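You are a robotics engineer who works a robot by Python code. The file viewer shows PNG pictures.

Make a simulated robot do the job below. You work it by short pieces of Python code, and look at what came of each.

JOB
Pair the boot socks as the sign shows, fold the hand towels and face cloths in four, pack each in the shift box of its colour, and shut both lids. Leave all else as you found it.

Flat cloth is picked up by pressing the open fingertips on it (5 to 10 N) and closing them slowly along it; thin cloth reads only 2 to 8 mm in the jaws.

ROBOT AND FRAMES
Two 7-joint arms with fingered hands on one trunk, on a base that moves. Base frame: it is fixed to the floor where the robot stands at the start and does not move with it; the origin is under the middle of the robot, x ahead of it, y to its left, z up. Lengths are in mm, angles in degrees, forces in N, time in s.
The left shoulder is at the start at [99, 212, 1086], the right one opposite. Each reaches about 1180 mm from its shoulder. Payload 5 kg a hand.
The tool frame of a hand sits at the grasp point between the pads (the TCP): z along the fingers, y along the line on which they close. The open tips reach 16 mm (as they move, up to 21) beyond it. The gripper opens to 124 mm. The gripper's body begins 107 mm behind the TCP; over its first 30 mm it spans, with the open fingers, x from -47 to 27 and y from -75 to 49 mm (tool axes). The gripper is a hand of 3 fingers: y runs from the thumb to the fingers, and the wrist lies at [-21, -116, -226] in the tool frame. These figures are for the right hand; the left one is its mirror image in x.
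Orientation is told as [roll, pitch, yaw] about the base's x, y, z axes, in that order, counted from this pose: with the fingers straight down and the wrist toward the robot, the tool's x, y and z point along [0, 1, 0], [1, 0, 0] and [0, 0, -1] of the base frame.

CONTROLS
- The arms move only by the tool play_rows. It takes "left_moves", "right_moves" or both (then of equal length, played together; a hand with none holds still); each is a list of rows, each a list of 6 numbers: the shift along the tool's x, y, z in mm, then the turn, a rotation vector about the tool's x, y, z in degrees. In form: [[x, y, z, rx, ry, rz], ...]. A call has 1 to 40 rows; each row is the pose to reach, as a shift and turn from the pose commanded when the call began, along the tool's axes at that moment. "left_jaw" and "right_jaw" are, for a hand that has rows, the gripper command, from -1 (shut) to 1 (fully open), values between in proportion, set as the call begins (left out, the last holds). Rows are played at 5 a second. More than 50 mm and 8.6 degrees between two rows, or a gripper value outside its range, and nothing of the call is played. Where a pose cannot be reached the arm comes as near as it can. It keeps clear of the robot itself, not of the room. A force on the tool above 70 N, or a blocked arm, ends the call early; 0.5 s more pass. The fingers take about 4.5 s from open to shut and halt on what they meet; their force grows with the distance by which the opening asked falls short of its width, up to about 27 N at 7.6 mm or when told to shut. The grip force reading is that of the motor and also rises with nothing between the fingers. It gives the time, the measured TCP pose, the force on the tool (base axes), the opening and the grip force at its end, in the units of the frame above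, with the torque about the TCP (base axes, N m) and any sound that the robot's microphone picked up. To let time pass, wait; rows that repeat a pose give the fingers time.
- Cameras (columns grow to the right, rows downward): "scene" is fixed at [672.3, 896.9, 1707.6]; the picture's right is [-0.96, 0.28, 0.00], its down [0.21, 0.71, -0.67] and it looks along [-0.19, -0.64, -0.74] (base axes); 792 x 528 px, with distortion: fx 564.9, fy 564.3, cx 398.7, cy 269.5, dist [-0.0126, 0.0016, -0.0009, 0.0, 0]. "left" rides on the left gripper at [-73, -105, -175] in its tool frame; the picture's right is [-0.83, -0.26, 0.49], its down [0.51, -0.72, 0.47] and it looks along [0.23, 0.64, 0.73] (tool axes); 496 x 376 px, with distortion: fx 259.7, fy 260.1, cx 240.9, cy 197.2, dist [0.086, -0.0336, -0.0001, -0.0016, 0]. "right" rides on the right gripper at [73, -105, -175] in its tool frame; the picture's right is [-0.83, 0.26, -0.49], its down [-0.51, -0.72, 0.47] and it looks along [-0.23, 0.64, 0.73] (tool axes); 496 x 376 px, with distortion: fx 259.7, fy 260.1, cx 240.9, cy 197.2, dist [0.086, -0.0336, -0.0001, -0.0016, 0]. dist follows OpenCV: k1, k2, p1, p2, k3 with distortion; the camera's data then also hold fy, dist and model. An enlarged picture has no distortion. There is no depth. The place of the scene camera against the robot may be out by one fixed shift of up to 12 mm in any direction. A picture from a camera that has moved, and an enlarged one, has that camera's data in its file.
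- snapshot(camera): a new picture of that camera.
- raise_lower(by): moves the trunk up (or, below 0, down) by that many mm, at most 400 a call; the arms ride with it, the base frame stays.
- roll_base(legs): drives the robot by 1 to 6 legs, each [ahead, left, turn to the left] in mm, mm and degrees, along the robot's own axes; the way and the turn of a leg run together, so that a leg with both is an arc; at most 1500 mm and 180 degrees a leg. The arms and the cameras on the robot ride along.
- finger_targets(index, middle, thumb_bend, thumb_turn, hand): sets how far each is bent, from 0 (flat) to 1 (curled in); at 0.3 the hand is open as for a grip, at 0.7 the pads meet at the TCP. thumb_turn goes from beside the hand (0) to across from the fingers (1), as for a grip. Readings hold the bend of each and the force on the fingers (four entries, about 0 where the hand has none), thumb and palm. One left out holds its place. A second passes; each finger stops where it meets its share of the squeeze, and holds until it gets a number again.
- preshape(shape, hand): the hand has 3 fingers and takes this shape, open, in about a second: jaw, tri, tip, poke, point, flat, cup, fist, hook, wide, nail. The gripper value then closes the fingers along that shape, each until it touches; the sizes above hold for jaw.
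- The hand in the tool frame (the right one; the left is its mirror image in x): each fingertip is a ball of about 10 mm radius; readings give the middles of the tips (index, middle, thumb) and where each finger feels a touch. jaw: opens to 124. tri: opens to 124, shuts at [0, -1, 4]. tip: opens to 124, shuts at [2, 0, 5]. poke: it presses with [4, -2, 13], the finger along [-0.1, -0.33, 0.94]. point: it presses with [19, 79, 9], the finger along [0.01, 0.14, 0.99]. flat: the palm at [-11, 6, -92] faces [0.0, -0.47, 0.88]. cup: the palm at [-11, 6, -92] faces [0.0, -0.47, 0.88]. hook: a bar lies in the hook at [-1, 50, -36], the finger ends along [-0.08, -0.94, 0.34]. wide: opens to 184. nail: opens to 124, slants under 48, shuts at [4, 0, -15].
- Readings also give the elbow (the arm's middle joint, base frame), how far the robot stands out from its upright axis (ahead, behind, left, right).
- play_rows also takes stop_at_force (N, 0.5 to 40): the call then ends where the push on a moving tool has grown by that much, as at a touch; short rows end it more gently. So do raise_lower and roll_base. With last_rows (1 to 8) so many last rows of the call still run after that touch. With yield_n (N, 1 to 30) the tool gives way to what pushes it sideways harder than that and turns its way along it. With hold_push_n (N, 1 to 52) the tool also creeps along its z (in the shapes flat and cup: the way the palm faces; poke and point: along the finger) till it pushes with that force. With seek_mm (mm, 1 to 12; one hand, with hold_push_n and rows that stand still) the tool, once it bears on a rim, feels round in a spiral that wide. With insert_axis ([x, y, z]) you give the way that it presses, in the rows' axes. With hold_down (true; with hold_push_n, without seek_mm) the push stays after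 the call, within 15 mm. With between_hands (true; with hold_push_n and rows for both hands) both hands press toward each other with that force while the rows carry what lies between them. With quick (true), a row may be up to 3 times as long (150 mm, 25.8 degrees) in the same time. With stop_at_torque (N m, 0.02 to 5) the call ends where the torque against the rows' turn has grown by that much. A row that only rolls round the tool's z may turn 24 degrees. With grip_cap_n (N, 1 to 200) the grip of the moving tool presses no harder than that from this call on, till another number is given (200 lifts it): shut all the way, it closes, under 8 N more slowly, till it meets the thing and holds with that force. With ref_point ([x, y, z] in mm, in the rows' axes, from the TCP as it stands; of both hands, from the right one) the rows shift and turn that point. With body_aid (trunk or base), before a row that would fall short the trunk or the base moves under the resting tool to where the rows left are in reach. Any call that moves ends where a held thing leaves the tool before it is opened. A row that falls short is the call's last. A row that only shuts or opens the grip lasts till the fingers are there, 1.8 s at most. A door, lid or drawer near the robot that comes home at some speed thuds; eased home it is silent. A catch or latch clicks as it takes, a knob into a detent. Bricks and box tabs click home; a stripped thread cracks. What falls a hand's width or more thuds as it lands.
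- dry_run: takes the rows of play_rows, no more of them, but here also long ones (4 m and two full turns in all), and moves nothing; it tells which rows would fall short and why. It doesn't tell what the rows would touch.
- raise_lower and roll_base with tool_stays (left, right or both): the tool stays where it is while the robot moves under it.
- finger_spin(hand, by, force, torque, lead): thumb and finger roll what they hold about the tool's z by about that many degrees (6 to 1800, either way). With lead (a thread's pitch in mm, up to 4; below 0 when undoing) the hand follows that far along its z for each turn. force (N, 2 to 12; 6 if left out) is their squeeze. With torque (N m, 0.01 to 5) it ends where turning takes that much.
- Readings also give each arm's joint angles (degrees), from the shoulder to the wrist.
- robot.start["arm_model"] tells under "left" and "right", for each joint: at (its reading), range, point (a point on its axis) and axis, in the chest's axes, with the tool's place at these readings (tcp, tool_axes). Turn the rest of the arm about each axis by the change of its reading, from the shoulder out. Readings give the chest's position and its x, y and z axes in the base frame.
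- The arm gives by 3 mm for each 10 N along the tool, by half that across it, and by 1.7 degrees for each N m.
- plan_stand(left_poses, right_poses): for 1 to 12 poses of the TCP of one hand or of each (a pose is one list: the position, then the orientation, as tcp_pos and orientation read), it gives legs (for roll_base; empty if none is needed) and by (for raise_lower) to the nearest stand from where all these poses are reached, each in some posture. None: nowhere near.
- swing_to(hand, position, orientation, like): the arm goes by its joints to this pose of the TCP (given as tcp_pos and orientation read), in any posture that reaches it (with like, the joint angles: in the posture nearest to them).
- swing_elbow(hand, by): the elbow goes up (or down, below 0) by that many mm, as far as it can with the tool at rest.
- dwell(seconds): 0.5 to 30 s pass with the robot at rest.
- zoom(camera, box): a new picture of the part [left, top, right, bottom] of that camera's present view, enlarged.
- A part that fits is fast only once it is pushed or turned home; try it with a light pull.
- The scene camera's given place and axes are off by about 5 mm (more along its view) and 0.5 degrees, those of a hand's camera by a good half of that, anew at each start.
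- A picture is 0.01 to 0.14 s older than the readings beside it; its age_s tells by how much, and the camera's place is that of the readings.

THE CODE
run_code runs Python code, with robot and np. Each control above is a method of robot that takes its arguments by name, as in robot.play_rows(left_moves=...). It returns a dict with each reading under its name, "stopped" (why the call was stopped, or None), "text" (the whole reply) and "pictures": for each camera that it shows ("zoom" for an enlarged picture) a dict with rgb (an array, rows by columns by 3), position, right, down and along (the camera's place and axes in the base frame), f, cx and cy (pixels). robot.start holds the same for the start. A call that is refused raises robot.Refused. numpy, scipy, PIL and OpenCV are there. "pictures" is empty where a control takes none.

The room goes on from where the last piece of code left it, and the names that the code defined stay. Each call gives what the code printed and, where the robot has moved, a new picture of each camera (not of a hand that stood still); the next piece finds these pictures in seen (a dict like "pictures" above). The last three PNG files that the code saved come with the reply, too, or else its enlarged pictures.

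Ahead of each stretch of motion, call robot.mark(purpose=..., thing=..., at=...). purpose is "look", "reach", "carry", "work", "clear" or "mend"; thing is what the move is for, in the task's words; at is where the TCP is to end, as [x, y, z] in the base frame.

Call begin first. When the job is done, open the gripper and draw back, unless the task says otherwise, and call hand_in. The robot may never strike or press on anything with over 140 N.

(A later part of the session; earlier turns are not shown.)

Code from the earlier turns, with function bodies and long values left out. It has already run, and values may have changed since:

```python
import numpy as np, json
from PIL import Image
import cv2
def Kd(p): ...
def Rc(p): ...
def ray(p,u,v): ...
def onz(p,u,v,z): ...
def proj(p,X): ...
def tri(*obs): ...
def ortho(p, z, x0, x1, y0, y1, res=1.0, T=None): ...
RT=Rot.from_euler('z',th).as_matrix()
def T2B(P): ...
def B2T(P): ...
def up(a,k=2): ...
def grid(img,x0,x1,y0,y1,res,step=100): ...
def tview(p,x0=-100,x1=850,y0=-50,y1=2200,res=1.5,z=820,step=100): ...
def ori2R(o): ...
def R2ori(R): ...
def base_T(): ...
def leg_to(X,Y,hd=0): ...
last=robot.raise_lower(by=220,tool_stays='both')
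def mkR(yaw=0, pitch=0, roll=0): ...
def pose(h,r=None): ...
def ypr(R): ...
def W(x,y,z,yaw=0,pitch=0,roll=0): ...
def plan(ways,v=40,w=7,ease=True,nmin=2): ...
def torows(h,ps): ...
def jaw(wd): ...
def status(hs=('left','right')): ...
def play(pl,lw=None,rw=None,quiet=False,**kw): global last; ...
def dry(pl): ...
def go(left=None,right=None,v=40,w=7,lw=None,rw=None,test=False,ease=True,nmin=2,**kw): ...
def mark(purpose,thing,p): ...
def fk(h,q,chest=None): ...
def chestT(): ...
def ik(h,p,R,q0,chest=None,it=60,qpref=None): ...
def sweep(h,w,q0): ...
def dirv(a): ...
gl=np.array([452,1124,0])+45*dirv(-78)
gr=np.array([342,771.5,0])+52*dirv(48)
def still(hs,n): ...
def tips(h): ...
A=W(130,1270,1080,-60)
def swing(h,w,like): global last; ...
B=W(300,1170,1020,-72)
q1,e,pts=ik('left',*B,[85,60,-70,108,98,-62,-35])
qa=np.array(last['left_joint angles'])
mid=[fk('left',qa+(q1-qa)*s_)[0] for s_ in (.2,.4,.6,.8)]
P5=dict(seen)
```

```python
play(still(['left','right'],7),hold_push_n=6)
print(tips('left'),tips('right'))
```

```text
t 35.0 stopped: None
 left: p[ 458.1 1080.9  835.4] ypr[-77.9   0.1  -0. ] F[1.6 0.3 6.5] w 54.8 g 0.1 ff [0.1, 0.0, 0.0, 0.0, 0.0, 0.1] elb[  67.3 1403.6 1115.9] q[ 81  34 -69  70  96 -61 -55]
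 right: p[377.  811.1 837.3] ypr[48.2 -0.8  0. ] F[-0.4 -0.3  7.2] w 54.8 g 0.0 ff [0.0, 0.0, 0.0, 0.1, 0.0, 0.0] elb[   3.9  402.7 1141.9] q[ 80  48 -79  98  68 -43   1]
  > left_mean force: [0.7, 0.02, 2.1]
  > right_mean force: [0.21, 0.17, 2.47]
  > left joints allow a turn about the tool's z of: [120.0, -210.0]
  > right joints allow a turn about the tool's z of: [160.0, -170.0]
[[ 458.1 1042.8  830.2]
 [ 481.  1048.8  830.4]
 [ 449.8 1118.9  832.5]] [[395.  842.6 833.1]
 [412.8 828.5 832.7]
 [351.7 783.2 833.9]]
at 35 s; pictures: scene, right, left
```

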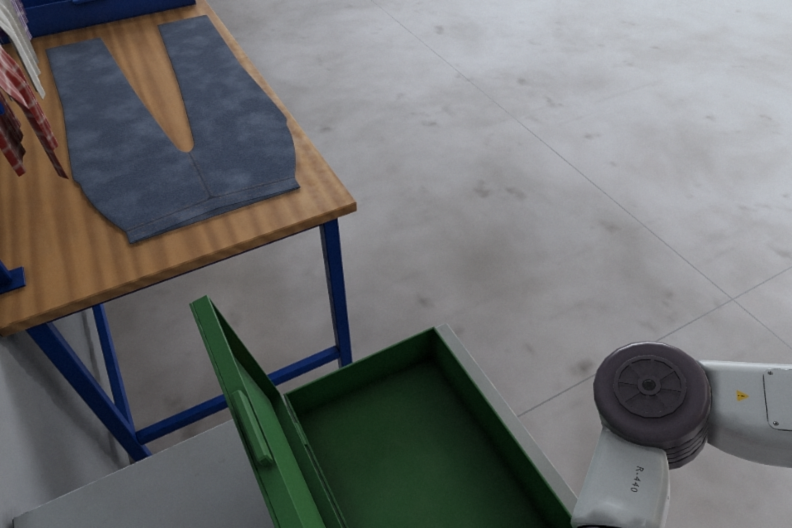

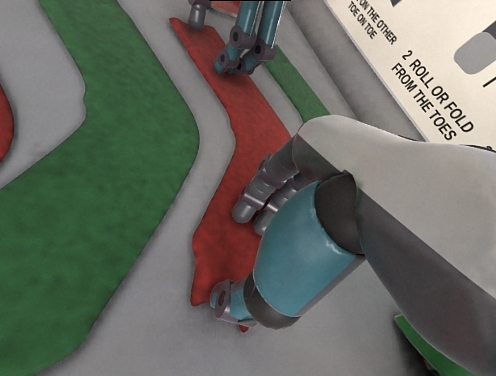

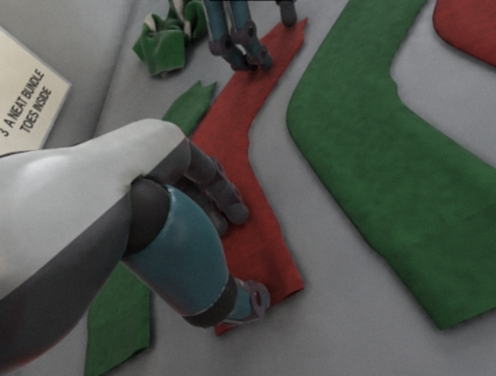

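```python
def pinch(shift,n=10,extra=3,push=6,**kw):
    pl={}
    for h,d in shift.items():
        p,R=pose(h); d=np.array(d,float) if np.ndim(d) else R[:,1]*np.array([1,1,0])*d
        pl[h]=[(p+d*min(1,(i+1)/n),R) for i in range(n+extra)]
    return play(pl,lw=0 if 'left' in shift else None,rw=0 if 'right' in shift else None,hold_push_n=push,**kw)
mark('work','pinch up the rear red boot sock',pose('left')[0])
pinch({'left':20,'right':20},n=9,extra=4)
print(tips('left'),tips('right'))
def zm(cam,box,k=1.5): return cv2.resize(robot.zoom(camera=cam,box=box)['pictures']['zoom']['rgb'],None,fx=k,fy=k,interpolation=cv2.INTER_CUBIC)
def save(*ims,name='z.png'):
    H=max(i.shape[0] for i in ims)
    Image.fromarray(np.hstack([np.pad(i,((0,H-i.shape[0]),(0,4),(0,0))) for i in ims])).save(name)
save(zm('right',[150,0,310,120]),zm('left',[180,0,340,120]))
```

```text
t 38.1 stopped: None
 left: p[ 462.3 1062.   836. ] ypr[-78.    0.4  -0. ] F[0.6 1.  6.3] w 0.0 g 27.4 ff [0.1, 0.1, 0.1, 0.0, 0.1, 0.0] elb[  75.5 1390.3 1114.8] q[ 81  33 -70  69  95 -61 -54]
 right: p[390.  827.  837.9] ypr[48.3 -0.5  0. ] F[-0.9  1.2  5.6] w 0.0 g 27.8 ff [0.1, 0.1, 0.1, 0.1, 2.5, 0.0] elb[  18.4  417.9 1138. ] q[ 81  46 -79  96  68 -44   1]
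  > left_mean force: [0.05, 0.6, 5.9]
  > right_mean force: [0.87, 1.41, 6.14]
  > right_touch: [-, -, [4.7, -17.9, 17.3]]
  > left joints allow a turn about the tool's z of: [110.0, -210.0]
  > right joints allow a turn about the tool's z of: [160.0, -170.0]
[[ 454.  1054.2  829. ]
 [ 478.8 1062.4  833.2]
 [ 459.2 1075.2  831.6]] [[386.6 837.2 831.8]
 [404.1 820.1 832.3]
 [381.8 817.  834. ]]
at 38 s; pictures: scene, right, left, z.png
```

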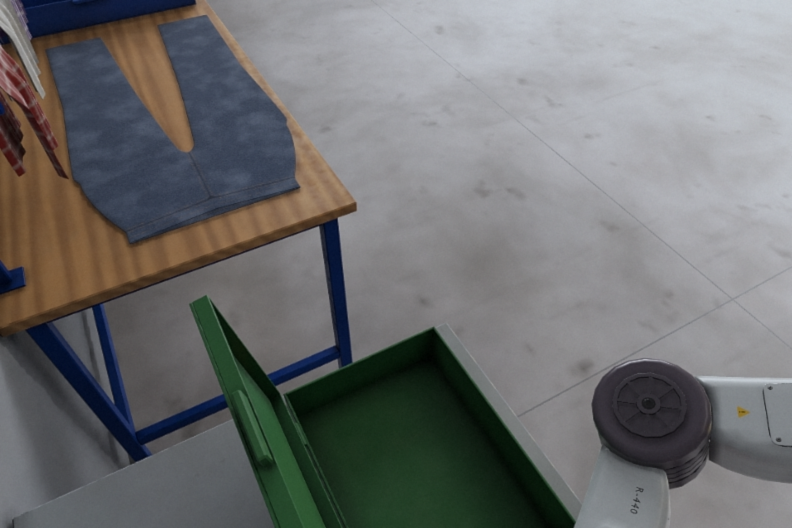

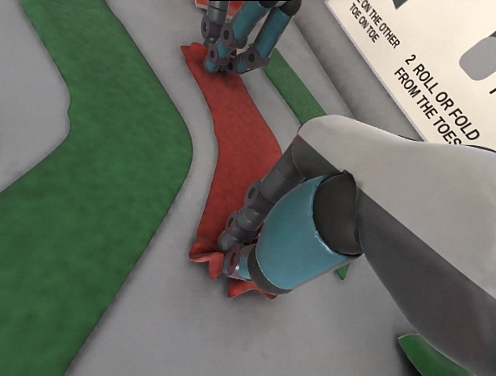

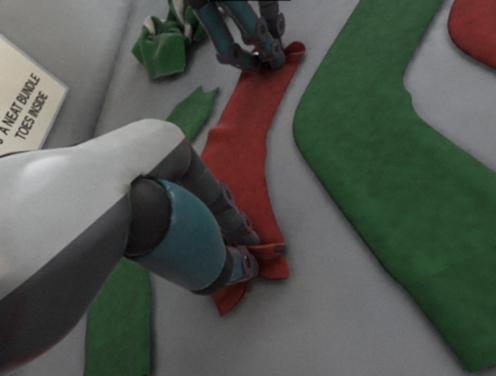

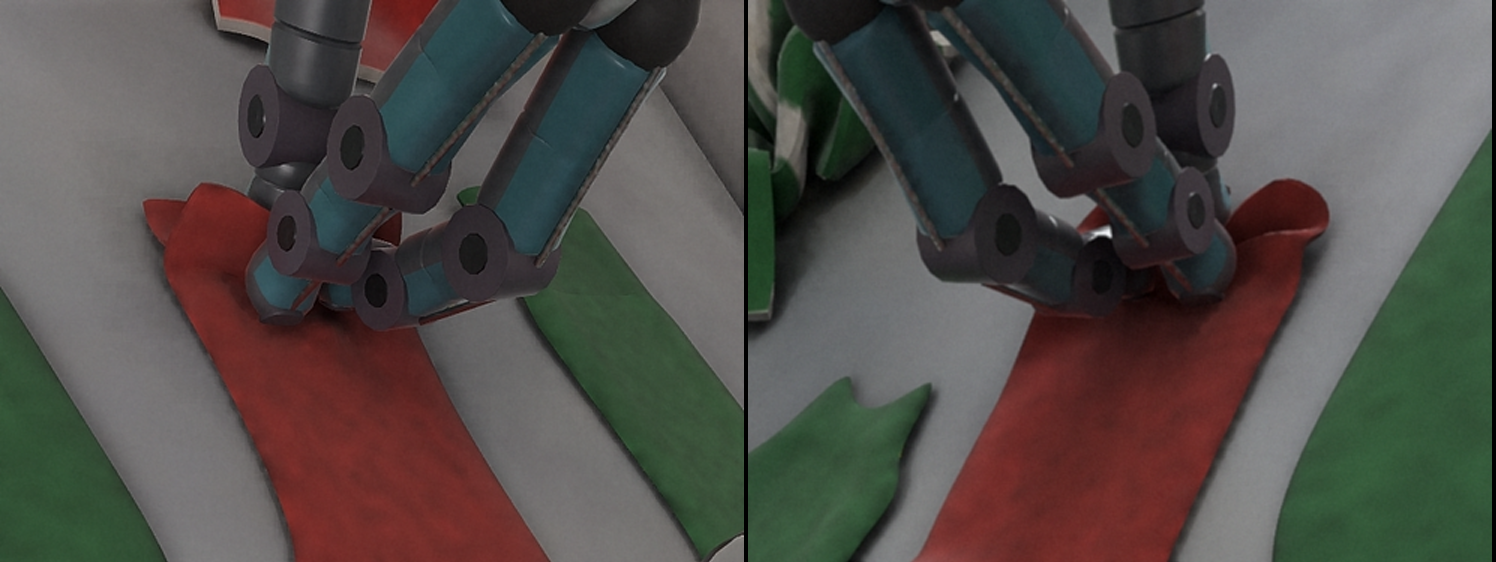

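```python
pl_,pr_=pose('left')[0],pose('right')[0]
G1=(pl_.copy(),pr_.copy())
mark('carry','red boot sock onto the other red sock',[pl_[0]-283,pl_[1],845])
go([W(pl_[0],pl_[1],890,-78),W(pl_[0]-40,pl_[1],950,-78),W(pl_[0]-150,pl_[1],965,-78)],[W(pr_[0],pr_[1],890,48),W(pr_[0]-40,pr_[1],950,48),W(pr_[0]-150,pr_[1],965,48)],v=22)
```

```text
t 41.5 stopped: None
 left: p[ 312.3 1061.3  961.5] ypr[-78.2   0.   -0.1] F[ 0.3 -0.6 -0.2] w 0.0 g 27.1 ff [0.0, 0.0, 0.0, 0.1, 0.0, 0.0] elb[   5.7 1501.2 1162.1] q[ 83  49 -68 105  91 -62 -31]
 right: p[240.6 825.9 962.4] ypr[48.1  0.1 -0.1] F[0.1 0.6 0.3] w 0.0 g 27.0 ff [0.0, 0.0, 0.1, 0.0, 0.0, 0.0] elb[ -44.8  343.6 1194. ] q[ 84  59 -76 125  63 -55  20]
  > left joints allow a turn about the tool's z of: [160.0, -180.0]
  > right joints allow a turn about the tool's z of: [130.0, -200.0]
at 42 s; pictures: scene, right, left
```

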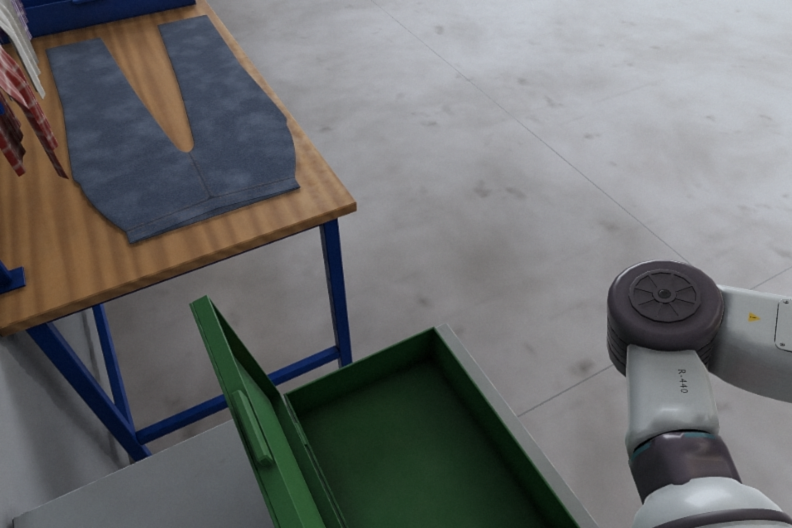

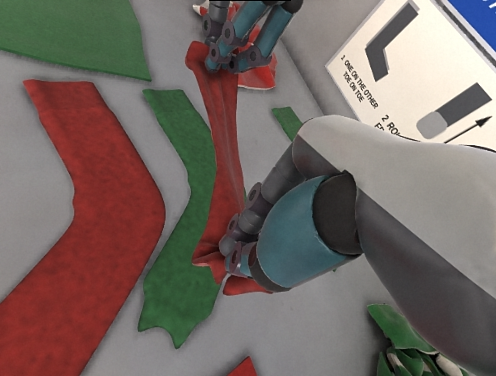

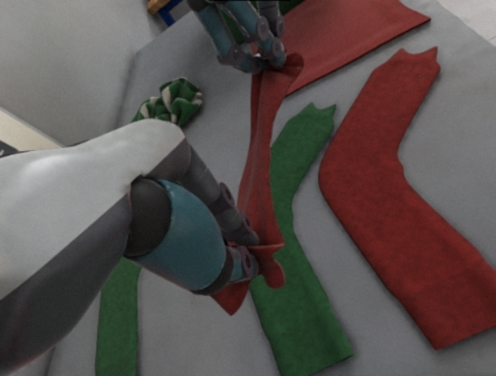

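```python
a=G1[0]+5*dirv(-78); b=G1[1]+5*dirv(48)
go([W(a[0]-222,a[1],925,-78),W(a[0]-262,a[1],880,-78),W(a[0]-283,a[1],845,-78)],[W(b[0]-222,b[1],925,48),W(b[0]-262,b[1],880,48),W(b[0]-283,b[1],847,48)],v=20)
```

```text
t 44.2 stopped: None
 left: p[ 180.7 1056.8  845.5] ypr[-77.5   0.   -0.1] F[ 0.1 -0.4  0.2] w 0.0 g 27.3 ff [0.0, 0.0, 0.0, 0.0, 0.0, 0.0] elb[ -67.6 1539.8 1127.9] q[ 71  56 -74 119  76 -50 -23]
 right: p[109.3 832.  847.6] ypr[47.6  0.   0.5] F[0.4 0.  0.8] w 0.0 g 27.4 ff [0.0, 0.0, 0.0, 0.0, 0.0, 0.0] elb[-110.5  324.6 1148. ] q[ 68  64 -81 135  38 -50  33]
  > left joints allow a turn about the tool's z of: [180.0, -110.0]
  > right joints allow a turn about the tool's z of: [80.0, -240.0]
at 44 s; pictures: scene, right, left
```

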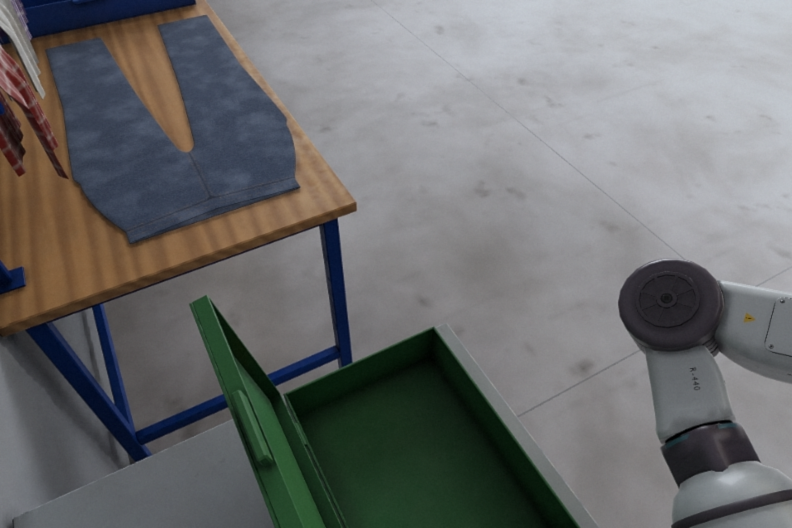

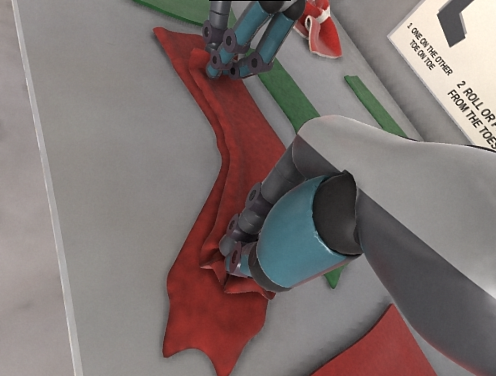

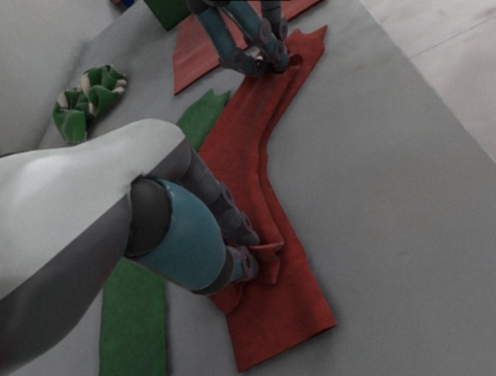

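```python
a,b=pose('left')[0],pose('right')[0]
go([W(a[0]-7,a[1],840,-78)],[W(b[0]-6,b[1],842,48)],v=10,nmin=2,quiet=True)
def unpinch(shift,wd=55,n=10,extra=1,push=2,**kw):
    pl={}
    for h,d in shift.items():
        p,R=pose(h); d=np.array(d,float) if np.ndim(d) else R[:,1]*np.array([1,1,0])*d
        pl[h]=[(p+d*min(1,(i+1)/n),R) for i in range(n+extra)]
    if push: kw['hold_push_n']=push
    return play(pl,lw=wd if 'left' in shift else None,rw=wd if 'right' in shift else None,**kw)
mark('clear','red boot sock',pose('left')[0]-27*dirv(-78))
unpinch({'left':-26,'right':-26},wd=55,push=1.5)
a,b=pose('left')[0],pose('right')[0]
go([W(a[0],a[1]+5,890,-78),W(a[0]+130,a[1]+10,980,-78)],[W(b[0],b[1]-5,890,48),W(b[0]+130,b[1]-5,980,48)],v=35)
```

```text
t 48.0 stopped: None
 left: p[ 167.7 1082.3  838.4] ypr[-78.1  -0.1  -0.1] F[ 0.6 -1.5  1.2] w 56.4 g 0.1 ff [0.0, 0.0, 0.1, 0.0, 0.0, 0.1] elb[ -88.7 1555.7 1135.9] q[ 69  60 -74 120  78 -48 -26]
 right: p[ 85.9 811.9 840.8] ypr[48.2  0.3 -0.1] F[0.3 1.1 1.1] w 55.4 g 0.0 ff [0.0, 0.1, 0.0, 0.1, 0.0, 0.0] elb[-135.5  309.5 1158.2] q[ 66  67 -82 137  35 -48  33]
  > left joints allow a turn about the tool's z of: [180.0, -120.0]
  > right joints allow a turn about the tool's z of: [80.0, -250.0]
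t 50.1 stopped: None
 left: p[ 297.1 1091.3  980.8] ypr[-78.2   0.    0. ] F[ 0.   0.  -0.6] w 55.4 g 0.0 ff [0.1, 0.1, 0.0, 0.0, 0.0, 0.1] elb[ -15.9 1523.2 1173. ] q[ 82  53 -66 107  93 -63 -32]
 right: p[215.7 806.7 980.1] ypr[48.1  0.1 -0.1] F[0.3 0.2 0.1] w 54.8 g 0.2 ff [0.0, 0.0, 0.0, 0.1, 0.0, 0.0] elb[ -72.5  326.3 1202.9] q[ 83  63 -73 129  64 -56  19]
  > left joints allow a turn about the tool's z of: [160.0, -170.0]
  > right joints allow a turn about the tool's z of: [130.0, -200.0]
at 50 s; pictures: scene, right, left
```

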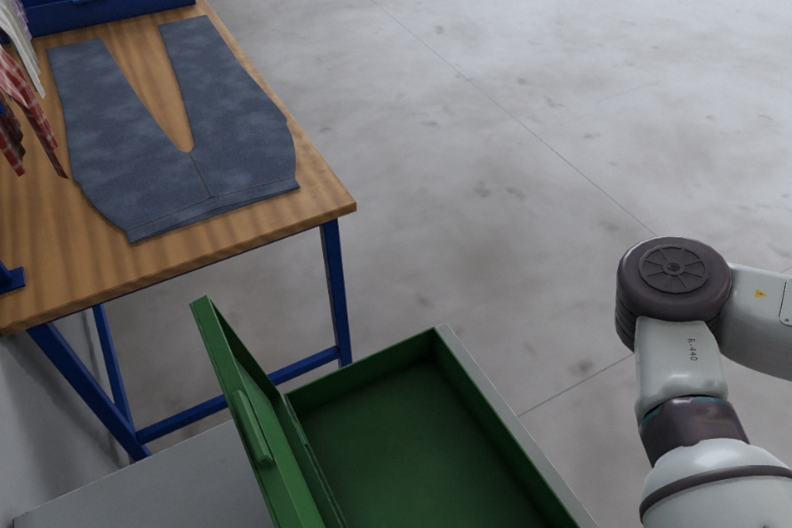

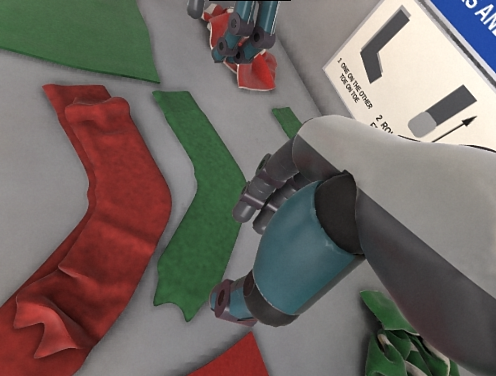

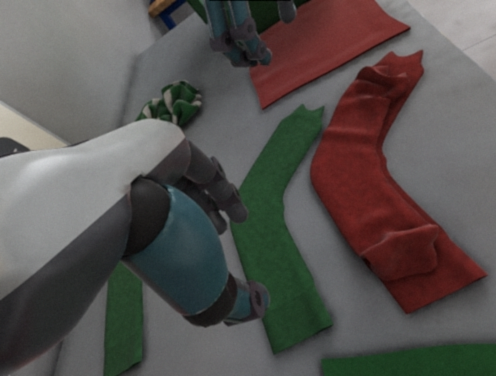

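```python
P6=dict(seen)
save(zm('left',[340,190,496,320],2),zm('right',[0,240,170,376],2))
save(tview(P6['left'],0,350,700,1200,0.55,z=828,step=50),tview(P6['right'],0,350,700,1200,0.55,z=828,step=50),name='a.png')
save(zm('left',[320,30,450,140],2),zm('right',[20,60,170,170],2),name='b.png')
```

```text
at 50 s; pictures: z.png, a.png, b.png
```

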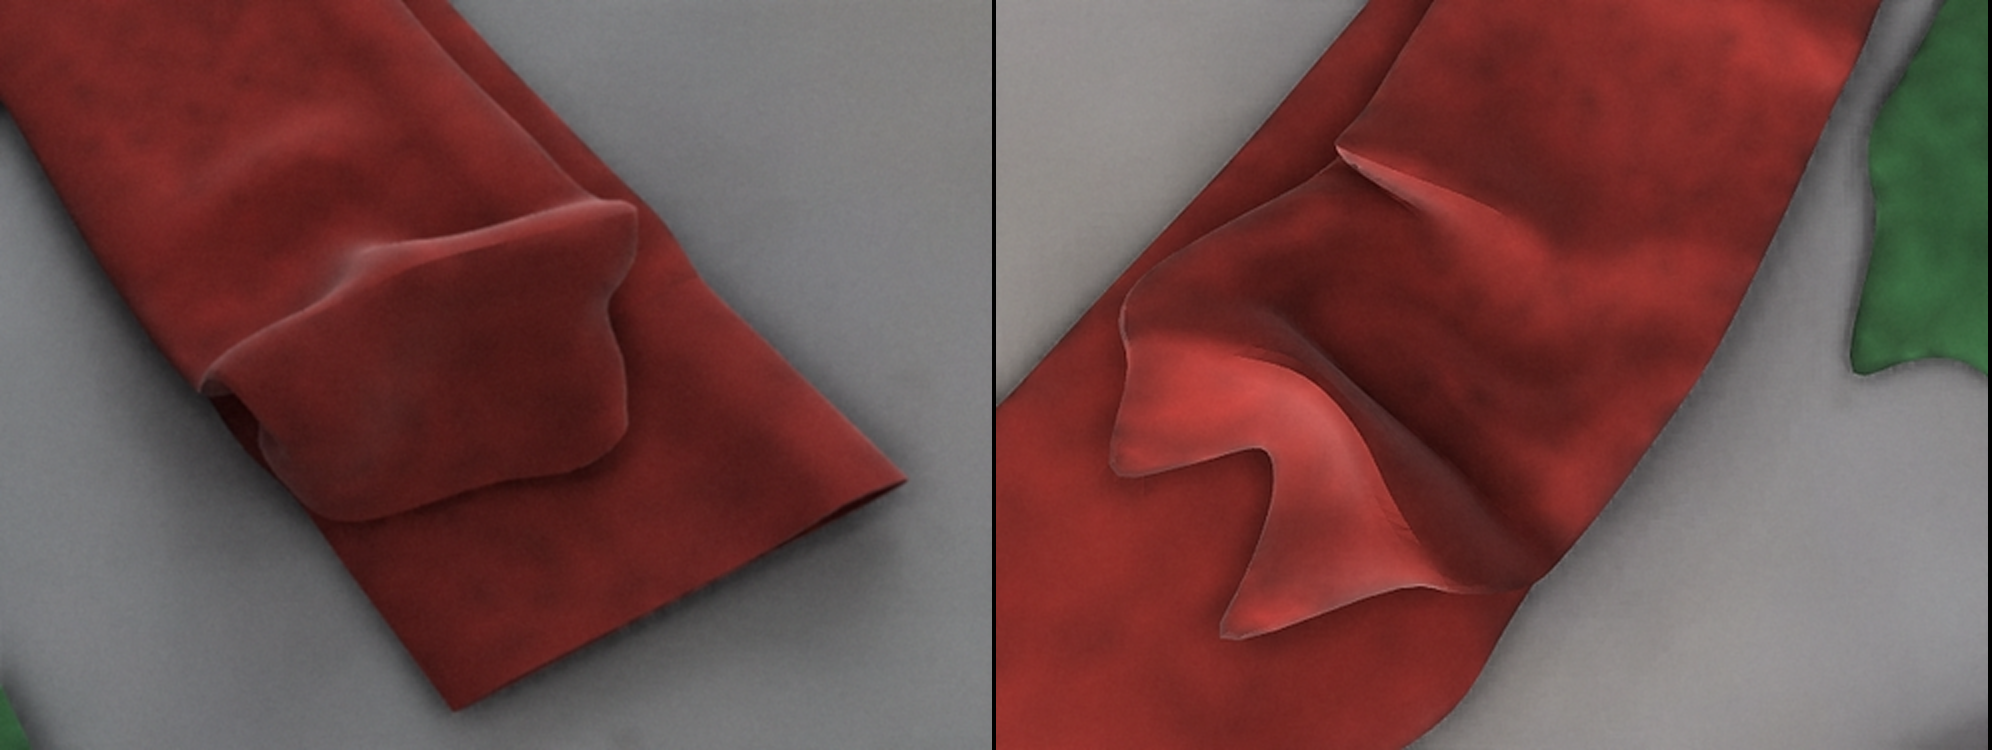

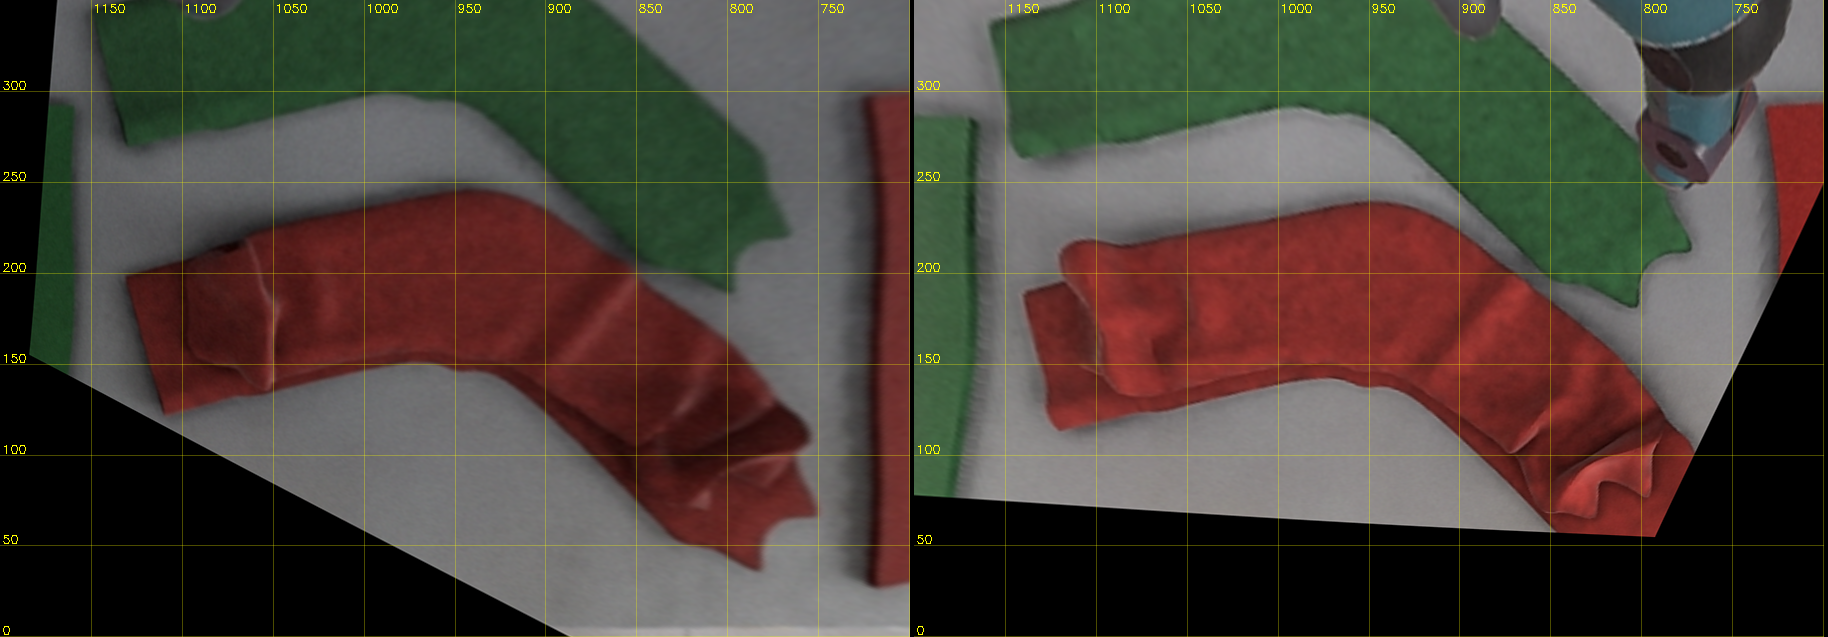

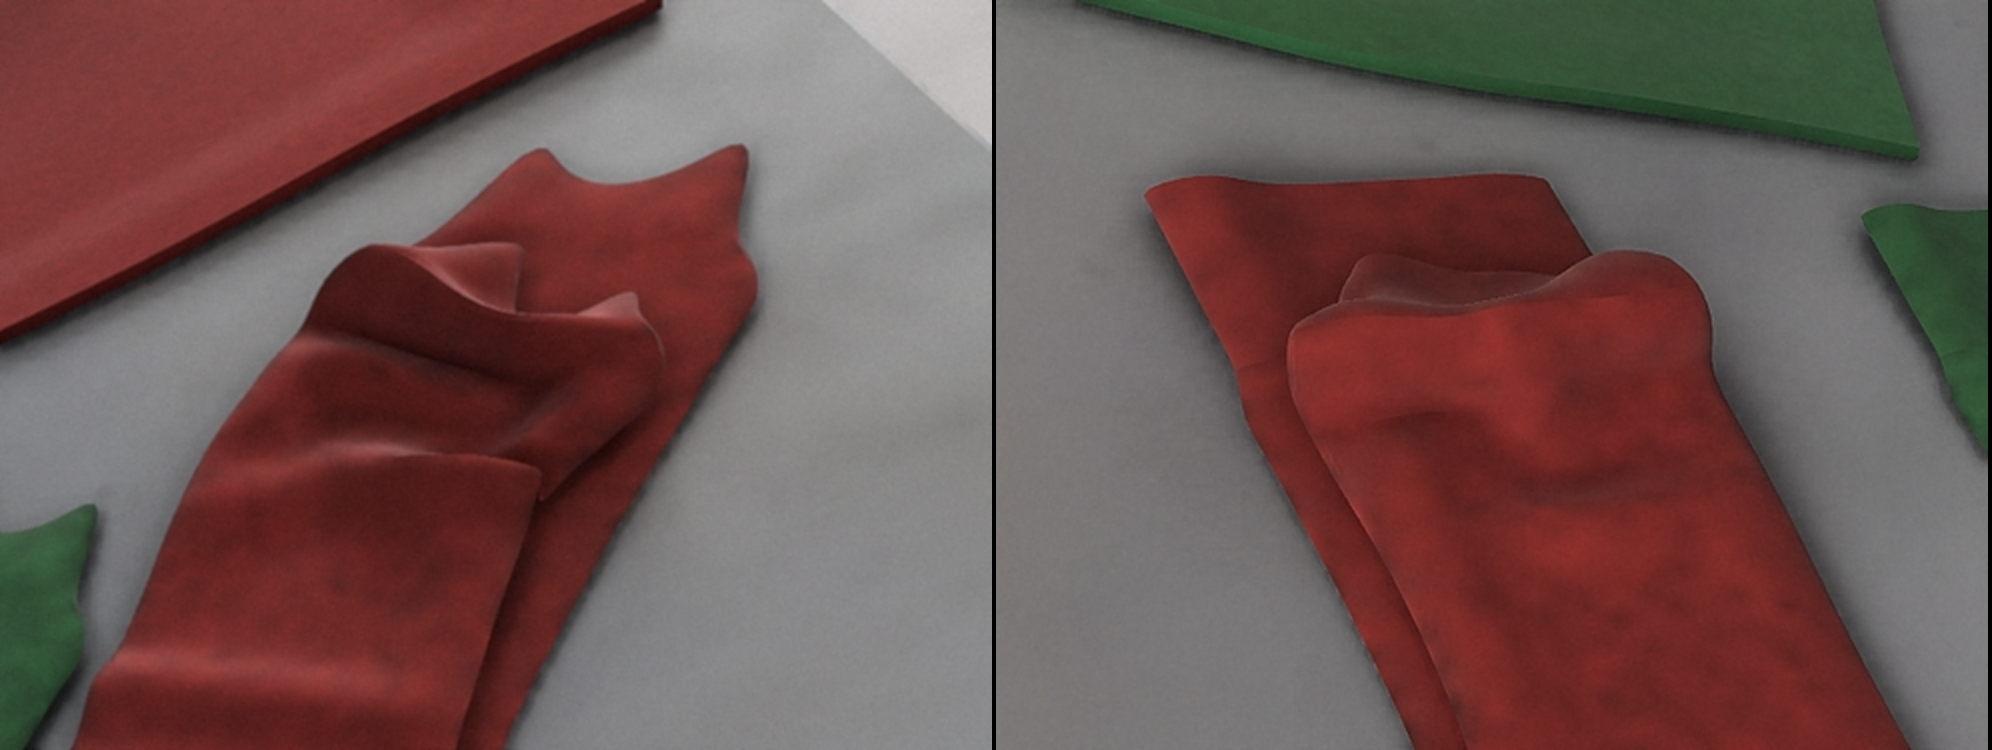

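```python
cl=np.array([175,1089,0])+27.5*dirv(-78); cr=np.array([84,810,0])+27.5*dirv(46)
mark('mend','ridges in the upper red boot sock',[*cl[:2],838])
# pitch<0 lifts the fingers a little so that the thumb bears as well
print((mkR(0,-2)@np.array([0,-30,0])))
go([W(cl[0]+15,cl[1],900,-78,-2),W(*cl[:2],852,-78,-2)],[W(cr[0]+15,cr[1],900,46,-2),W(*cr[:2],853,46,-2)],v=28,lw=35,rw=35)
print(tips('left'),tips('right'))
save(zm('left',[180,190,340,320],1.5),zm('right',[150,200,310,330],1.5))
```

```text
[-30.   0.  -1.]
t 52.3 stopped: None
 left: p[ 181.7 1063.1  851.3] ypr[-78.   -1.9   0.4] F[ 0.1 -0.3 -0.3] w 36.3 g 0.2 ff [0.1, 0.0, 0.1, 0.0, 0.1, 0.0] elb[ -76.  1547.9 1131.2] q[ 70  58 -73 119  78 -48 -25]
 right: p[103.7 830.2 852.8] ypr[46.  -2.1  0.1] F[ 0.   0.2 -0.1] w 33.7 g 0.0 ff [0.0, 0.0, 0.1, 0.1, 0.1, 0.0] elb[-125.2  318.7 1145.8] q[ 65  65 -79 137  33 -49  36]
  > left joints allow a turn about the tool's z of: [180.0, -120.0]
  > right joints allow a turn about the tool's z of: [80.0, -250.0]
[[ 178.9 1035.4  847.6]
 [ 202.5 1038.7  847.5]
 [ 176.  1092.1  847.3]] [[116.7 854.4 848.9]
 [133.5 838.8 849.4]
 [ 84.3 810.3 847.9]]
at 52 s; pictures: scene, right, left, z.png
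```

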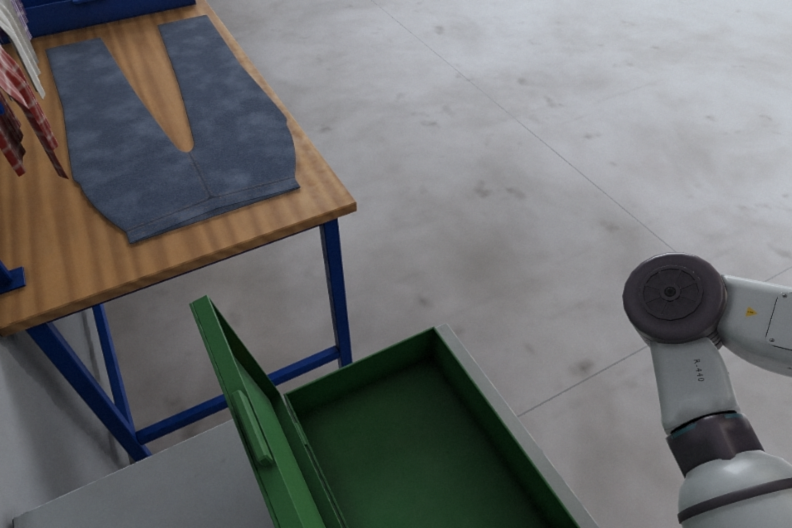

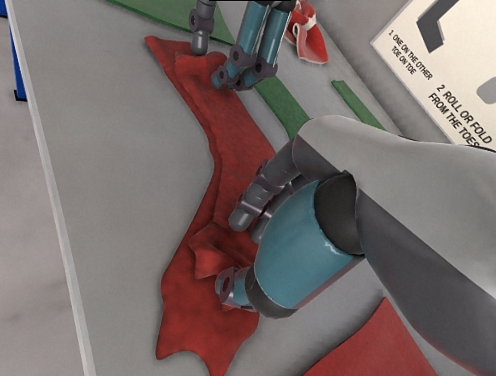

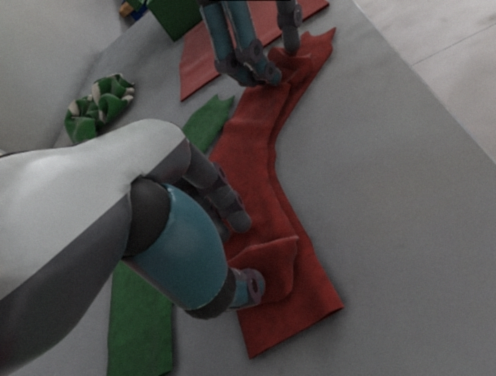

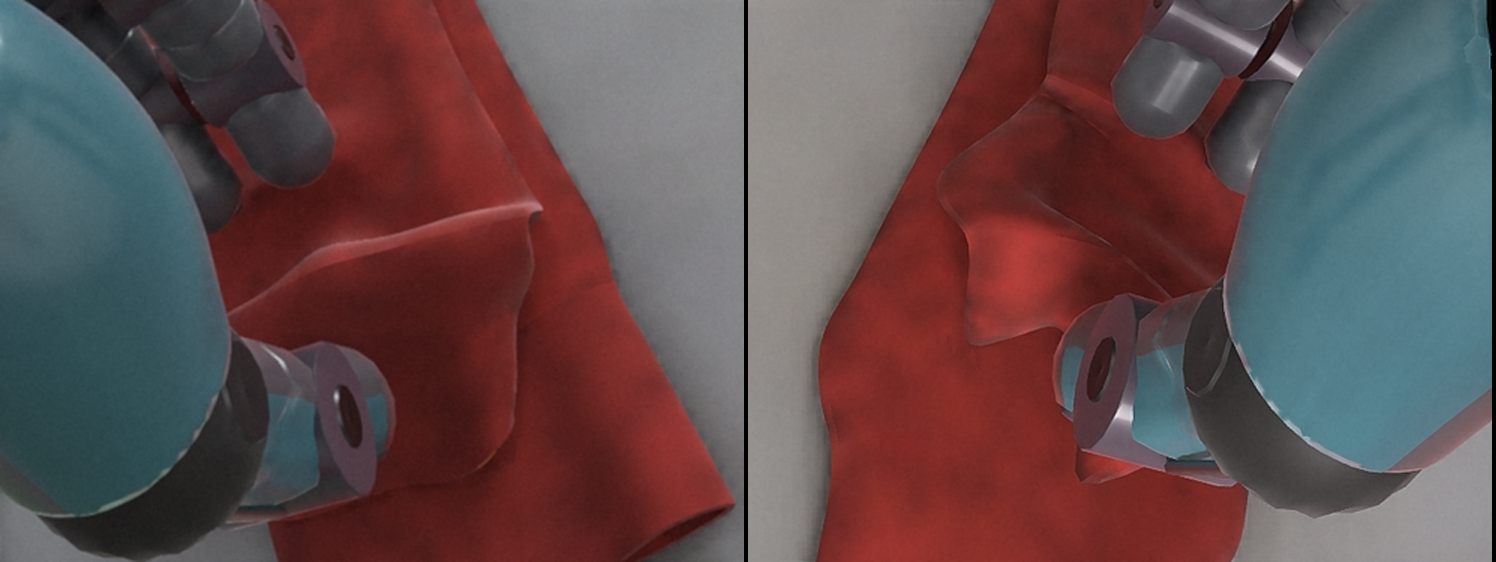

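```python
a,b=pose('left')[0],pose('right')[0]
go([W(a[0],a[1],840,-78,-2)],[W(b[0]+2,b[1],842,46,-2)],v=10,quiet=True)
play(still(['left','right'],4),hold_push_n=4)
pl={}
for h,d in (('left',-18),('right',-22)):
    p,R=pose(h); dd=R[:,1]*[1,1,0]*d
    pl[h]=[(p+dd*min(1,(i+1)/7),R) for i in range(9)]
play(pl,lw=72,rw=78,hold_push_n=4)
print(tips('left'),tips('right'))
```

```text
t 54.7 stopped: None
 left: p[ 181.9 1062.   838.5] ypr[-78.   -1.8  -0.2] F[ 0.3 -0.3  4.9] w 34.3 g 0.0 ff [0.0, 0.0, 0.0, 0.0, 0.1, 0.0] elb[ -76.1 1543.7 1126. ] q[ 69  57 -73 118  79 -48 -26]
 right: p[105.8 830.5 840.2] ypr[46.  -2.1  0. ] F[0.8 0.1 2.7] w 35.6 g 0.0 ff [0.1, 0.1, 0.1, 0.0, 0.0, 0.0] elb[-122.6  321.  1143. ] q[ 65  64 -80 136  32 -48  36]
  > left_mean force: [0.51, -0.43, 2.94]
  > right_mean force: [0.36, 0.26, 2.46]
  > left joints allow a turn about the tool's z of: [180.0, -120.0]
  > right joints allow a turn about the tool's z of: [80.0, -250.0]
t 57.0 stopped: None
 left: p[ 177.9 1079.7  837.2] ypr[-78.   -2.1  -0.1] F[ 0.2 -3.3  6.1] w 36.6 g 1.3 ff [0.0, 0.0, 0.1, 0.1, 0.0, 0.0] elb[ -89.  1554.7 1133. ] q[ 68  59 -73 118  81 -47 -29]
 right: p[ 90.3 815.1 839.3] ypr[46.  -2.1  0.1] F[0.4 1.3 2.1] w 76.6 g 0.1 ff [0.0, 0.1, 0.0, 0.0, 0.0, 0.0] elb[-141.6  309.7 1154. ] q[ 64  67 -81 137  31 -46  36]
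  > left_mean force: [1.05, -2.55, 4.52]
  > right_mean force: [0.07, 1.57, 3.55]
  > left joints allow a turn about the tool's z of: [180.0, -120.0]
  > right joints allow a turn about the tool's z of: [80.0, -250.0]
[[ 174.1 1054.5  834.5]
 [ 199.1 1051.   833.1]
 [ 171.7 1103.8  833.4]] [[117.6 856.6 836.2]
 [135.  839.9 835.4]
 [ 55.7 779.  834.2]]
at 57 s; pictures: scene, right, left
```

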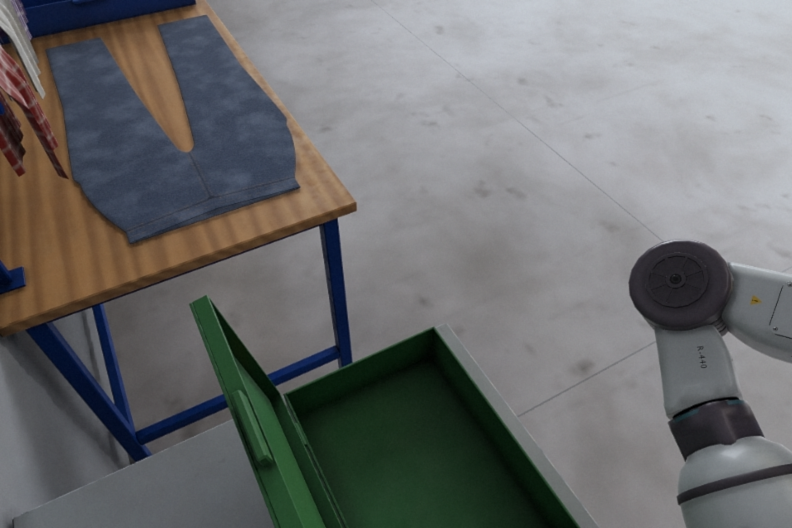

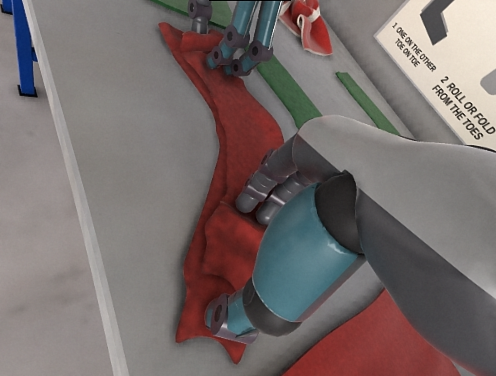

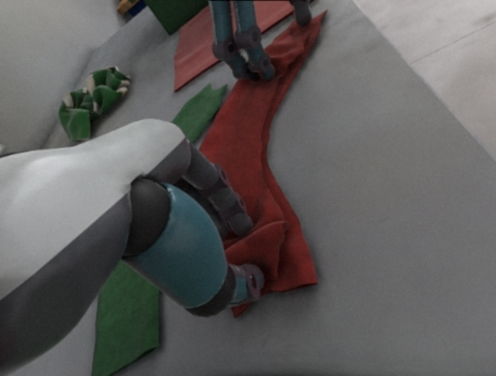

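```python
a,b=pose('left')[0],pose('right')[0]
mark('clear','red boot socks',[280,1090,980])
go([W(a[0],a[1],880,-78),W(280,1090,980,-78)],[W(b[0],b[1],880,46),W(190,790,980,48)],v=30)
P7={c:robot.snapshot(camera=c)['pictures'][c] for c in ('left','right')}
save(tview(P7['left'],0,350,700,1200,0.55,z=828,step=50),tview(P7['right'],0,350,700,1200,0.55,z=828,step=50),name='a.png')
save(zm('left',[320,190,476,320],2),zm('right',[20,220,190,356],2))
```

```text
t 59.1 stopped: None
 left: p[ 280.8 1090.6  977.9] ypr[-78.2   0.   -0.1] F[ 0.3 -0.3 -0.4] w 70.0 g 0.1 ff [0.1, 0.0, 0.0, 0.1, 0.0, 0.1] elb[ -24.6 1530.4 1173. ] q[ 82  54 -66 110  92 -62 -30]
 right: p[190.  789.7 979.7] ypr[48.   0.2 -0.4] F[-0.1  0.3  0. ] w 77.5 g 0.0 ff [0.0, 0.1, 0.1, 0.1, 0.0, 0.0] elb[ -98.5  310.5 1212. ] q[ 82  67 -73 132  64 -55  19]
  > left joints allow a turn about the tool's z of: [160.0, -170.0]
  > right joints allow a turn about the tool's z of: [130.0, -200.0]
at 59 s; pictures: scene, right, left, a.png, z.png
```

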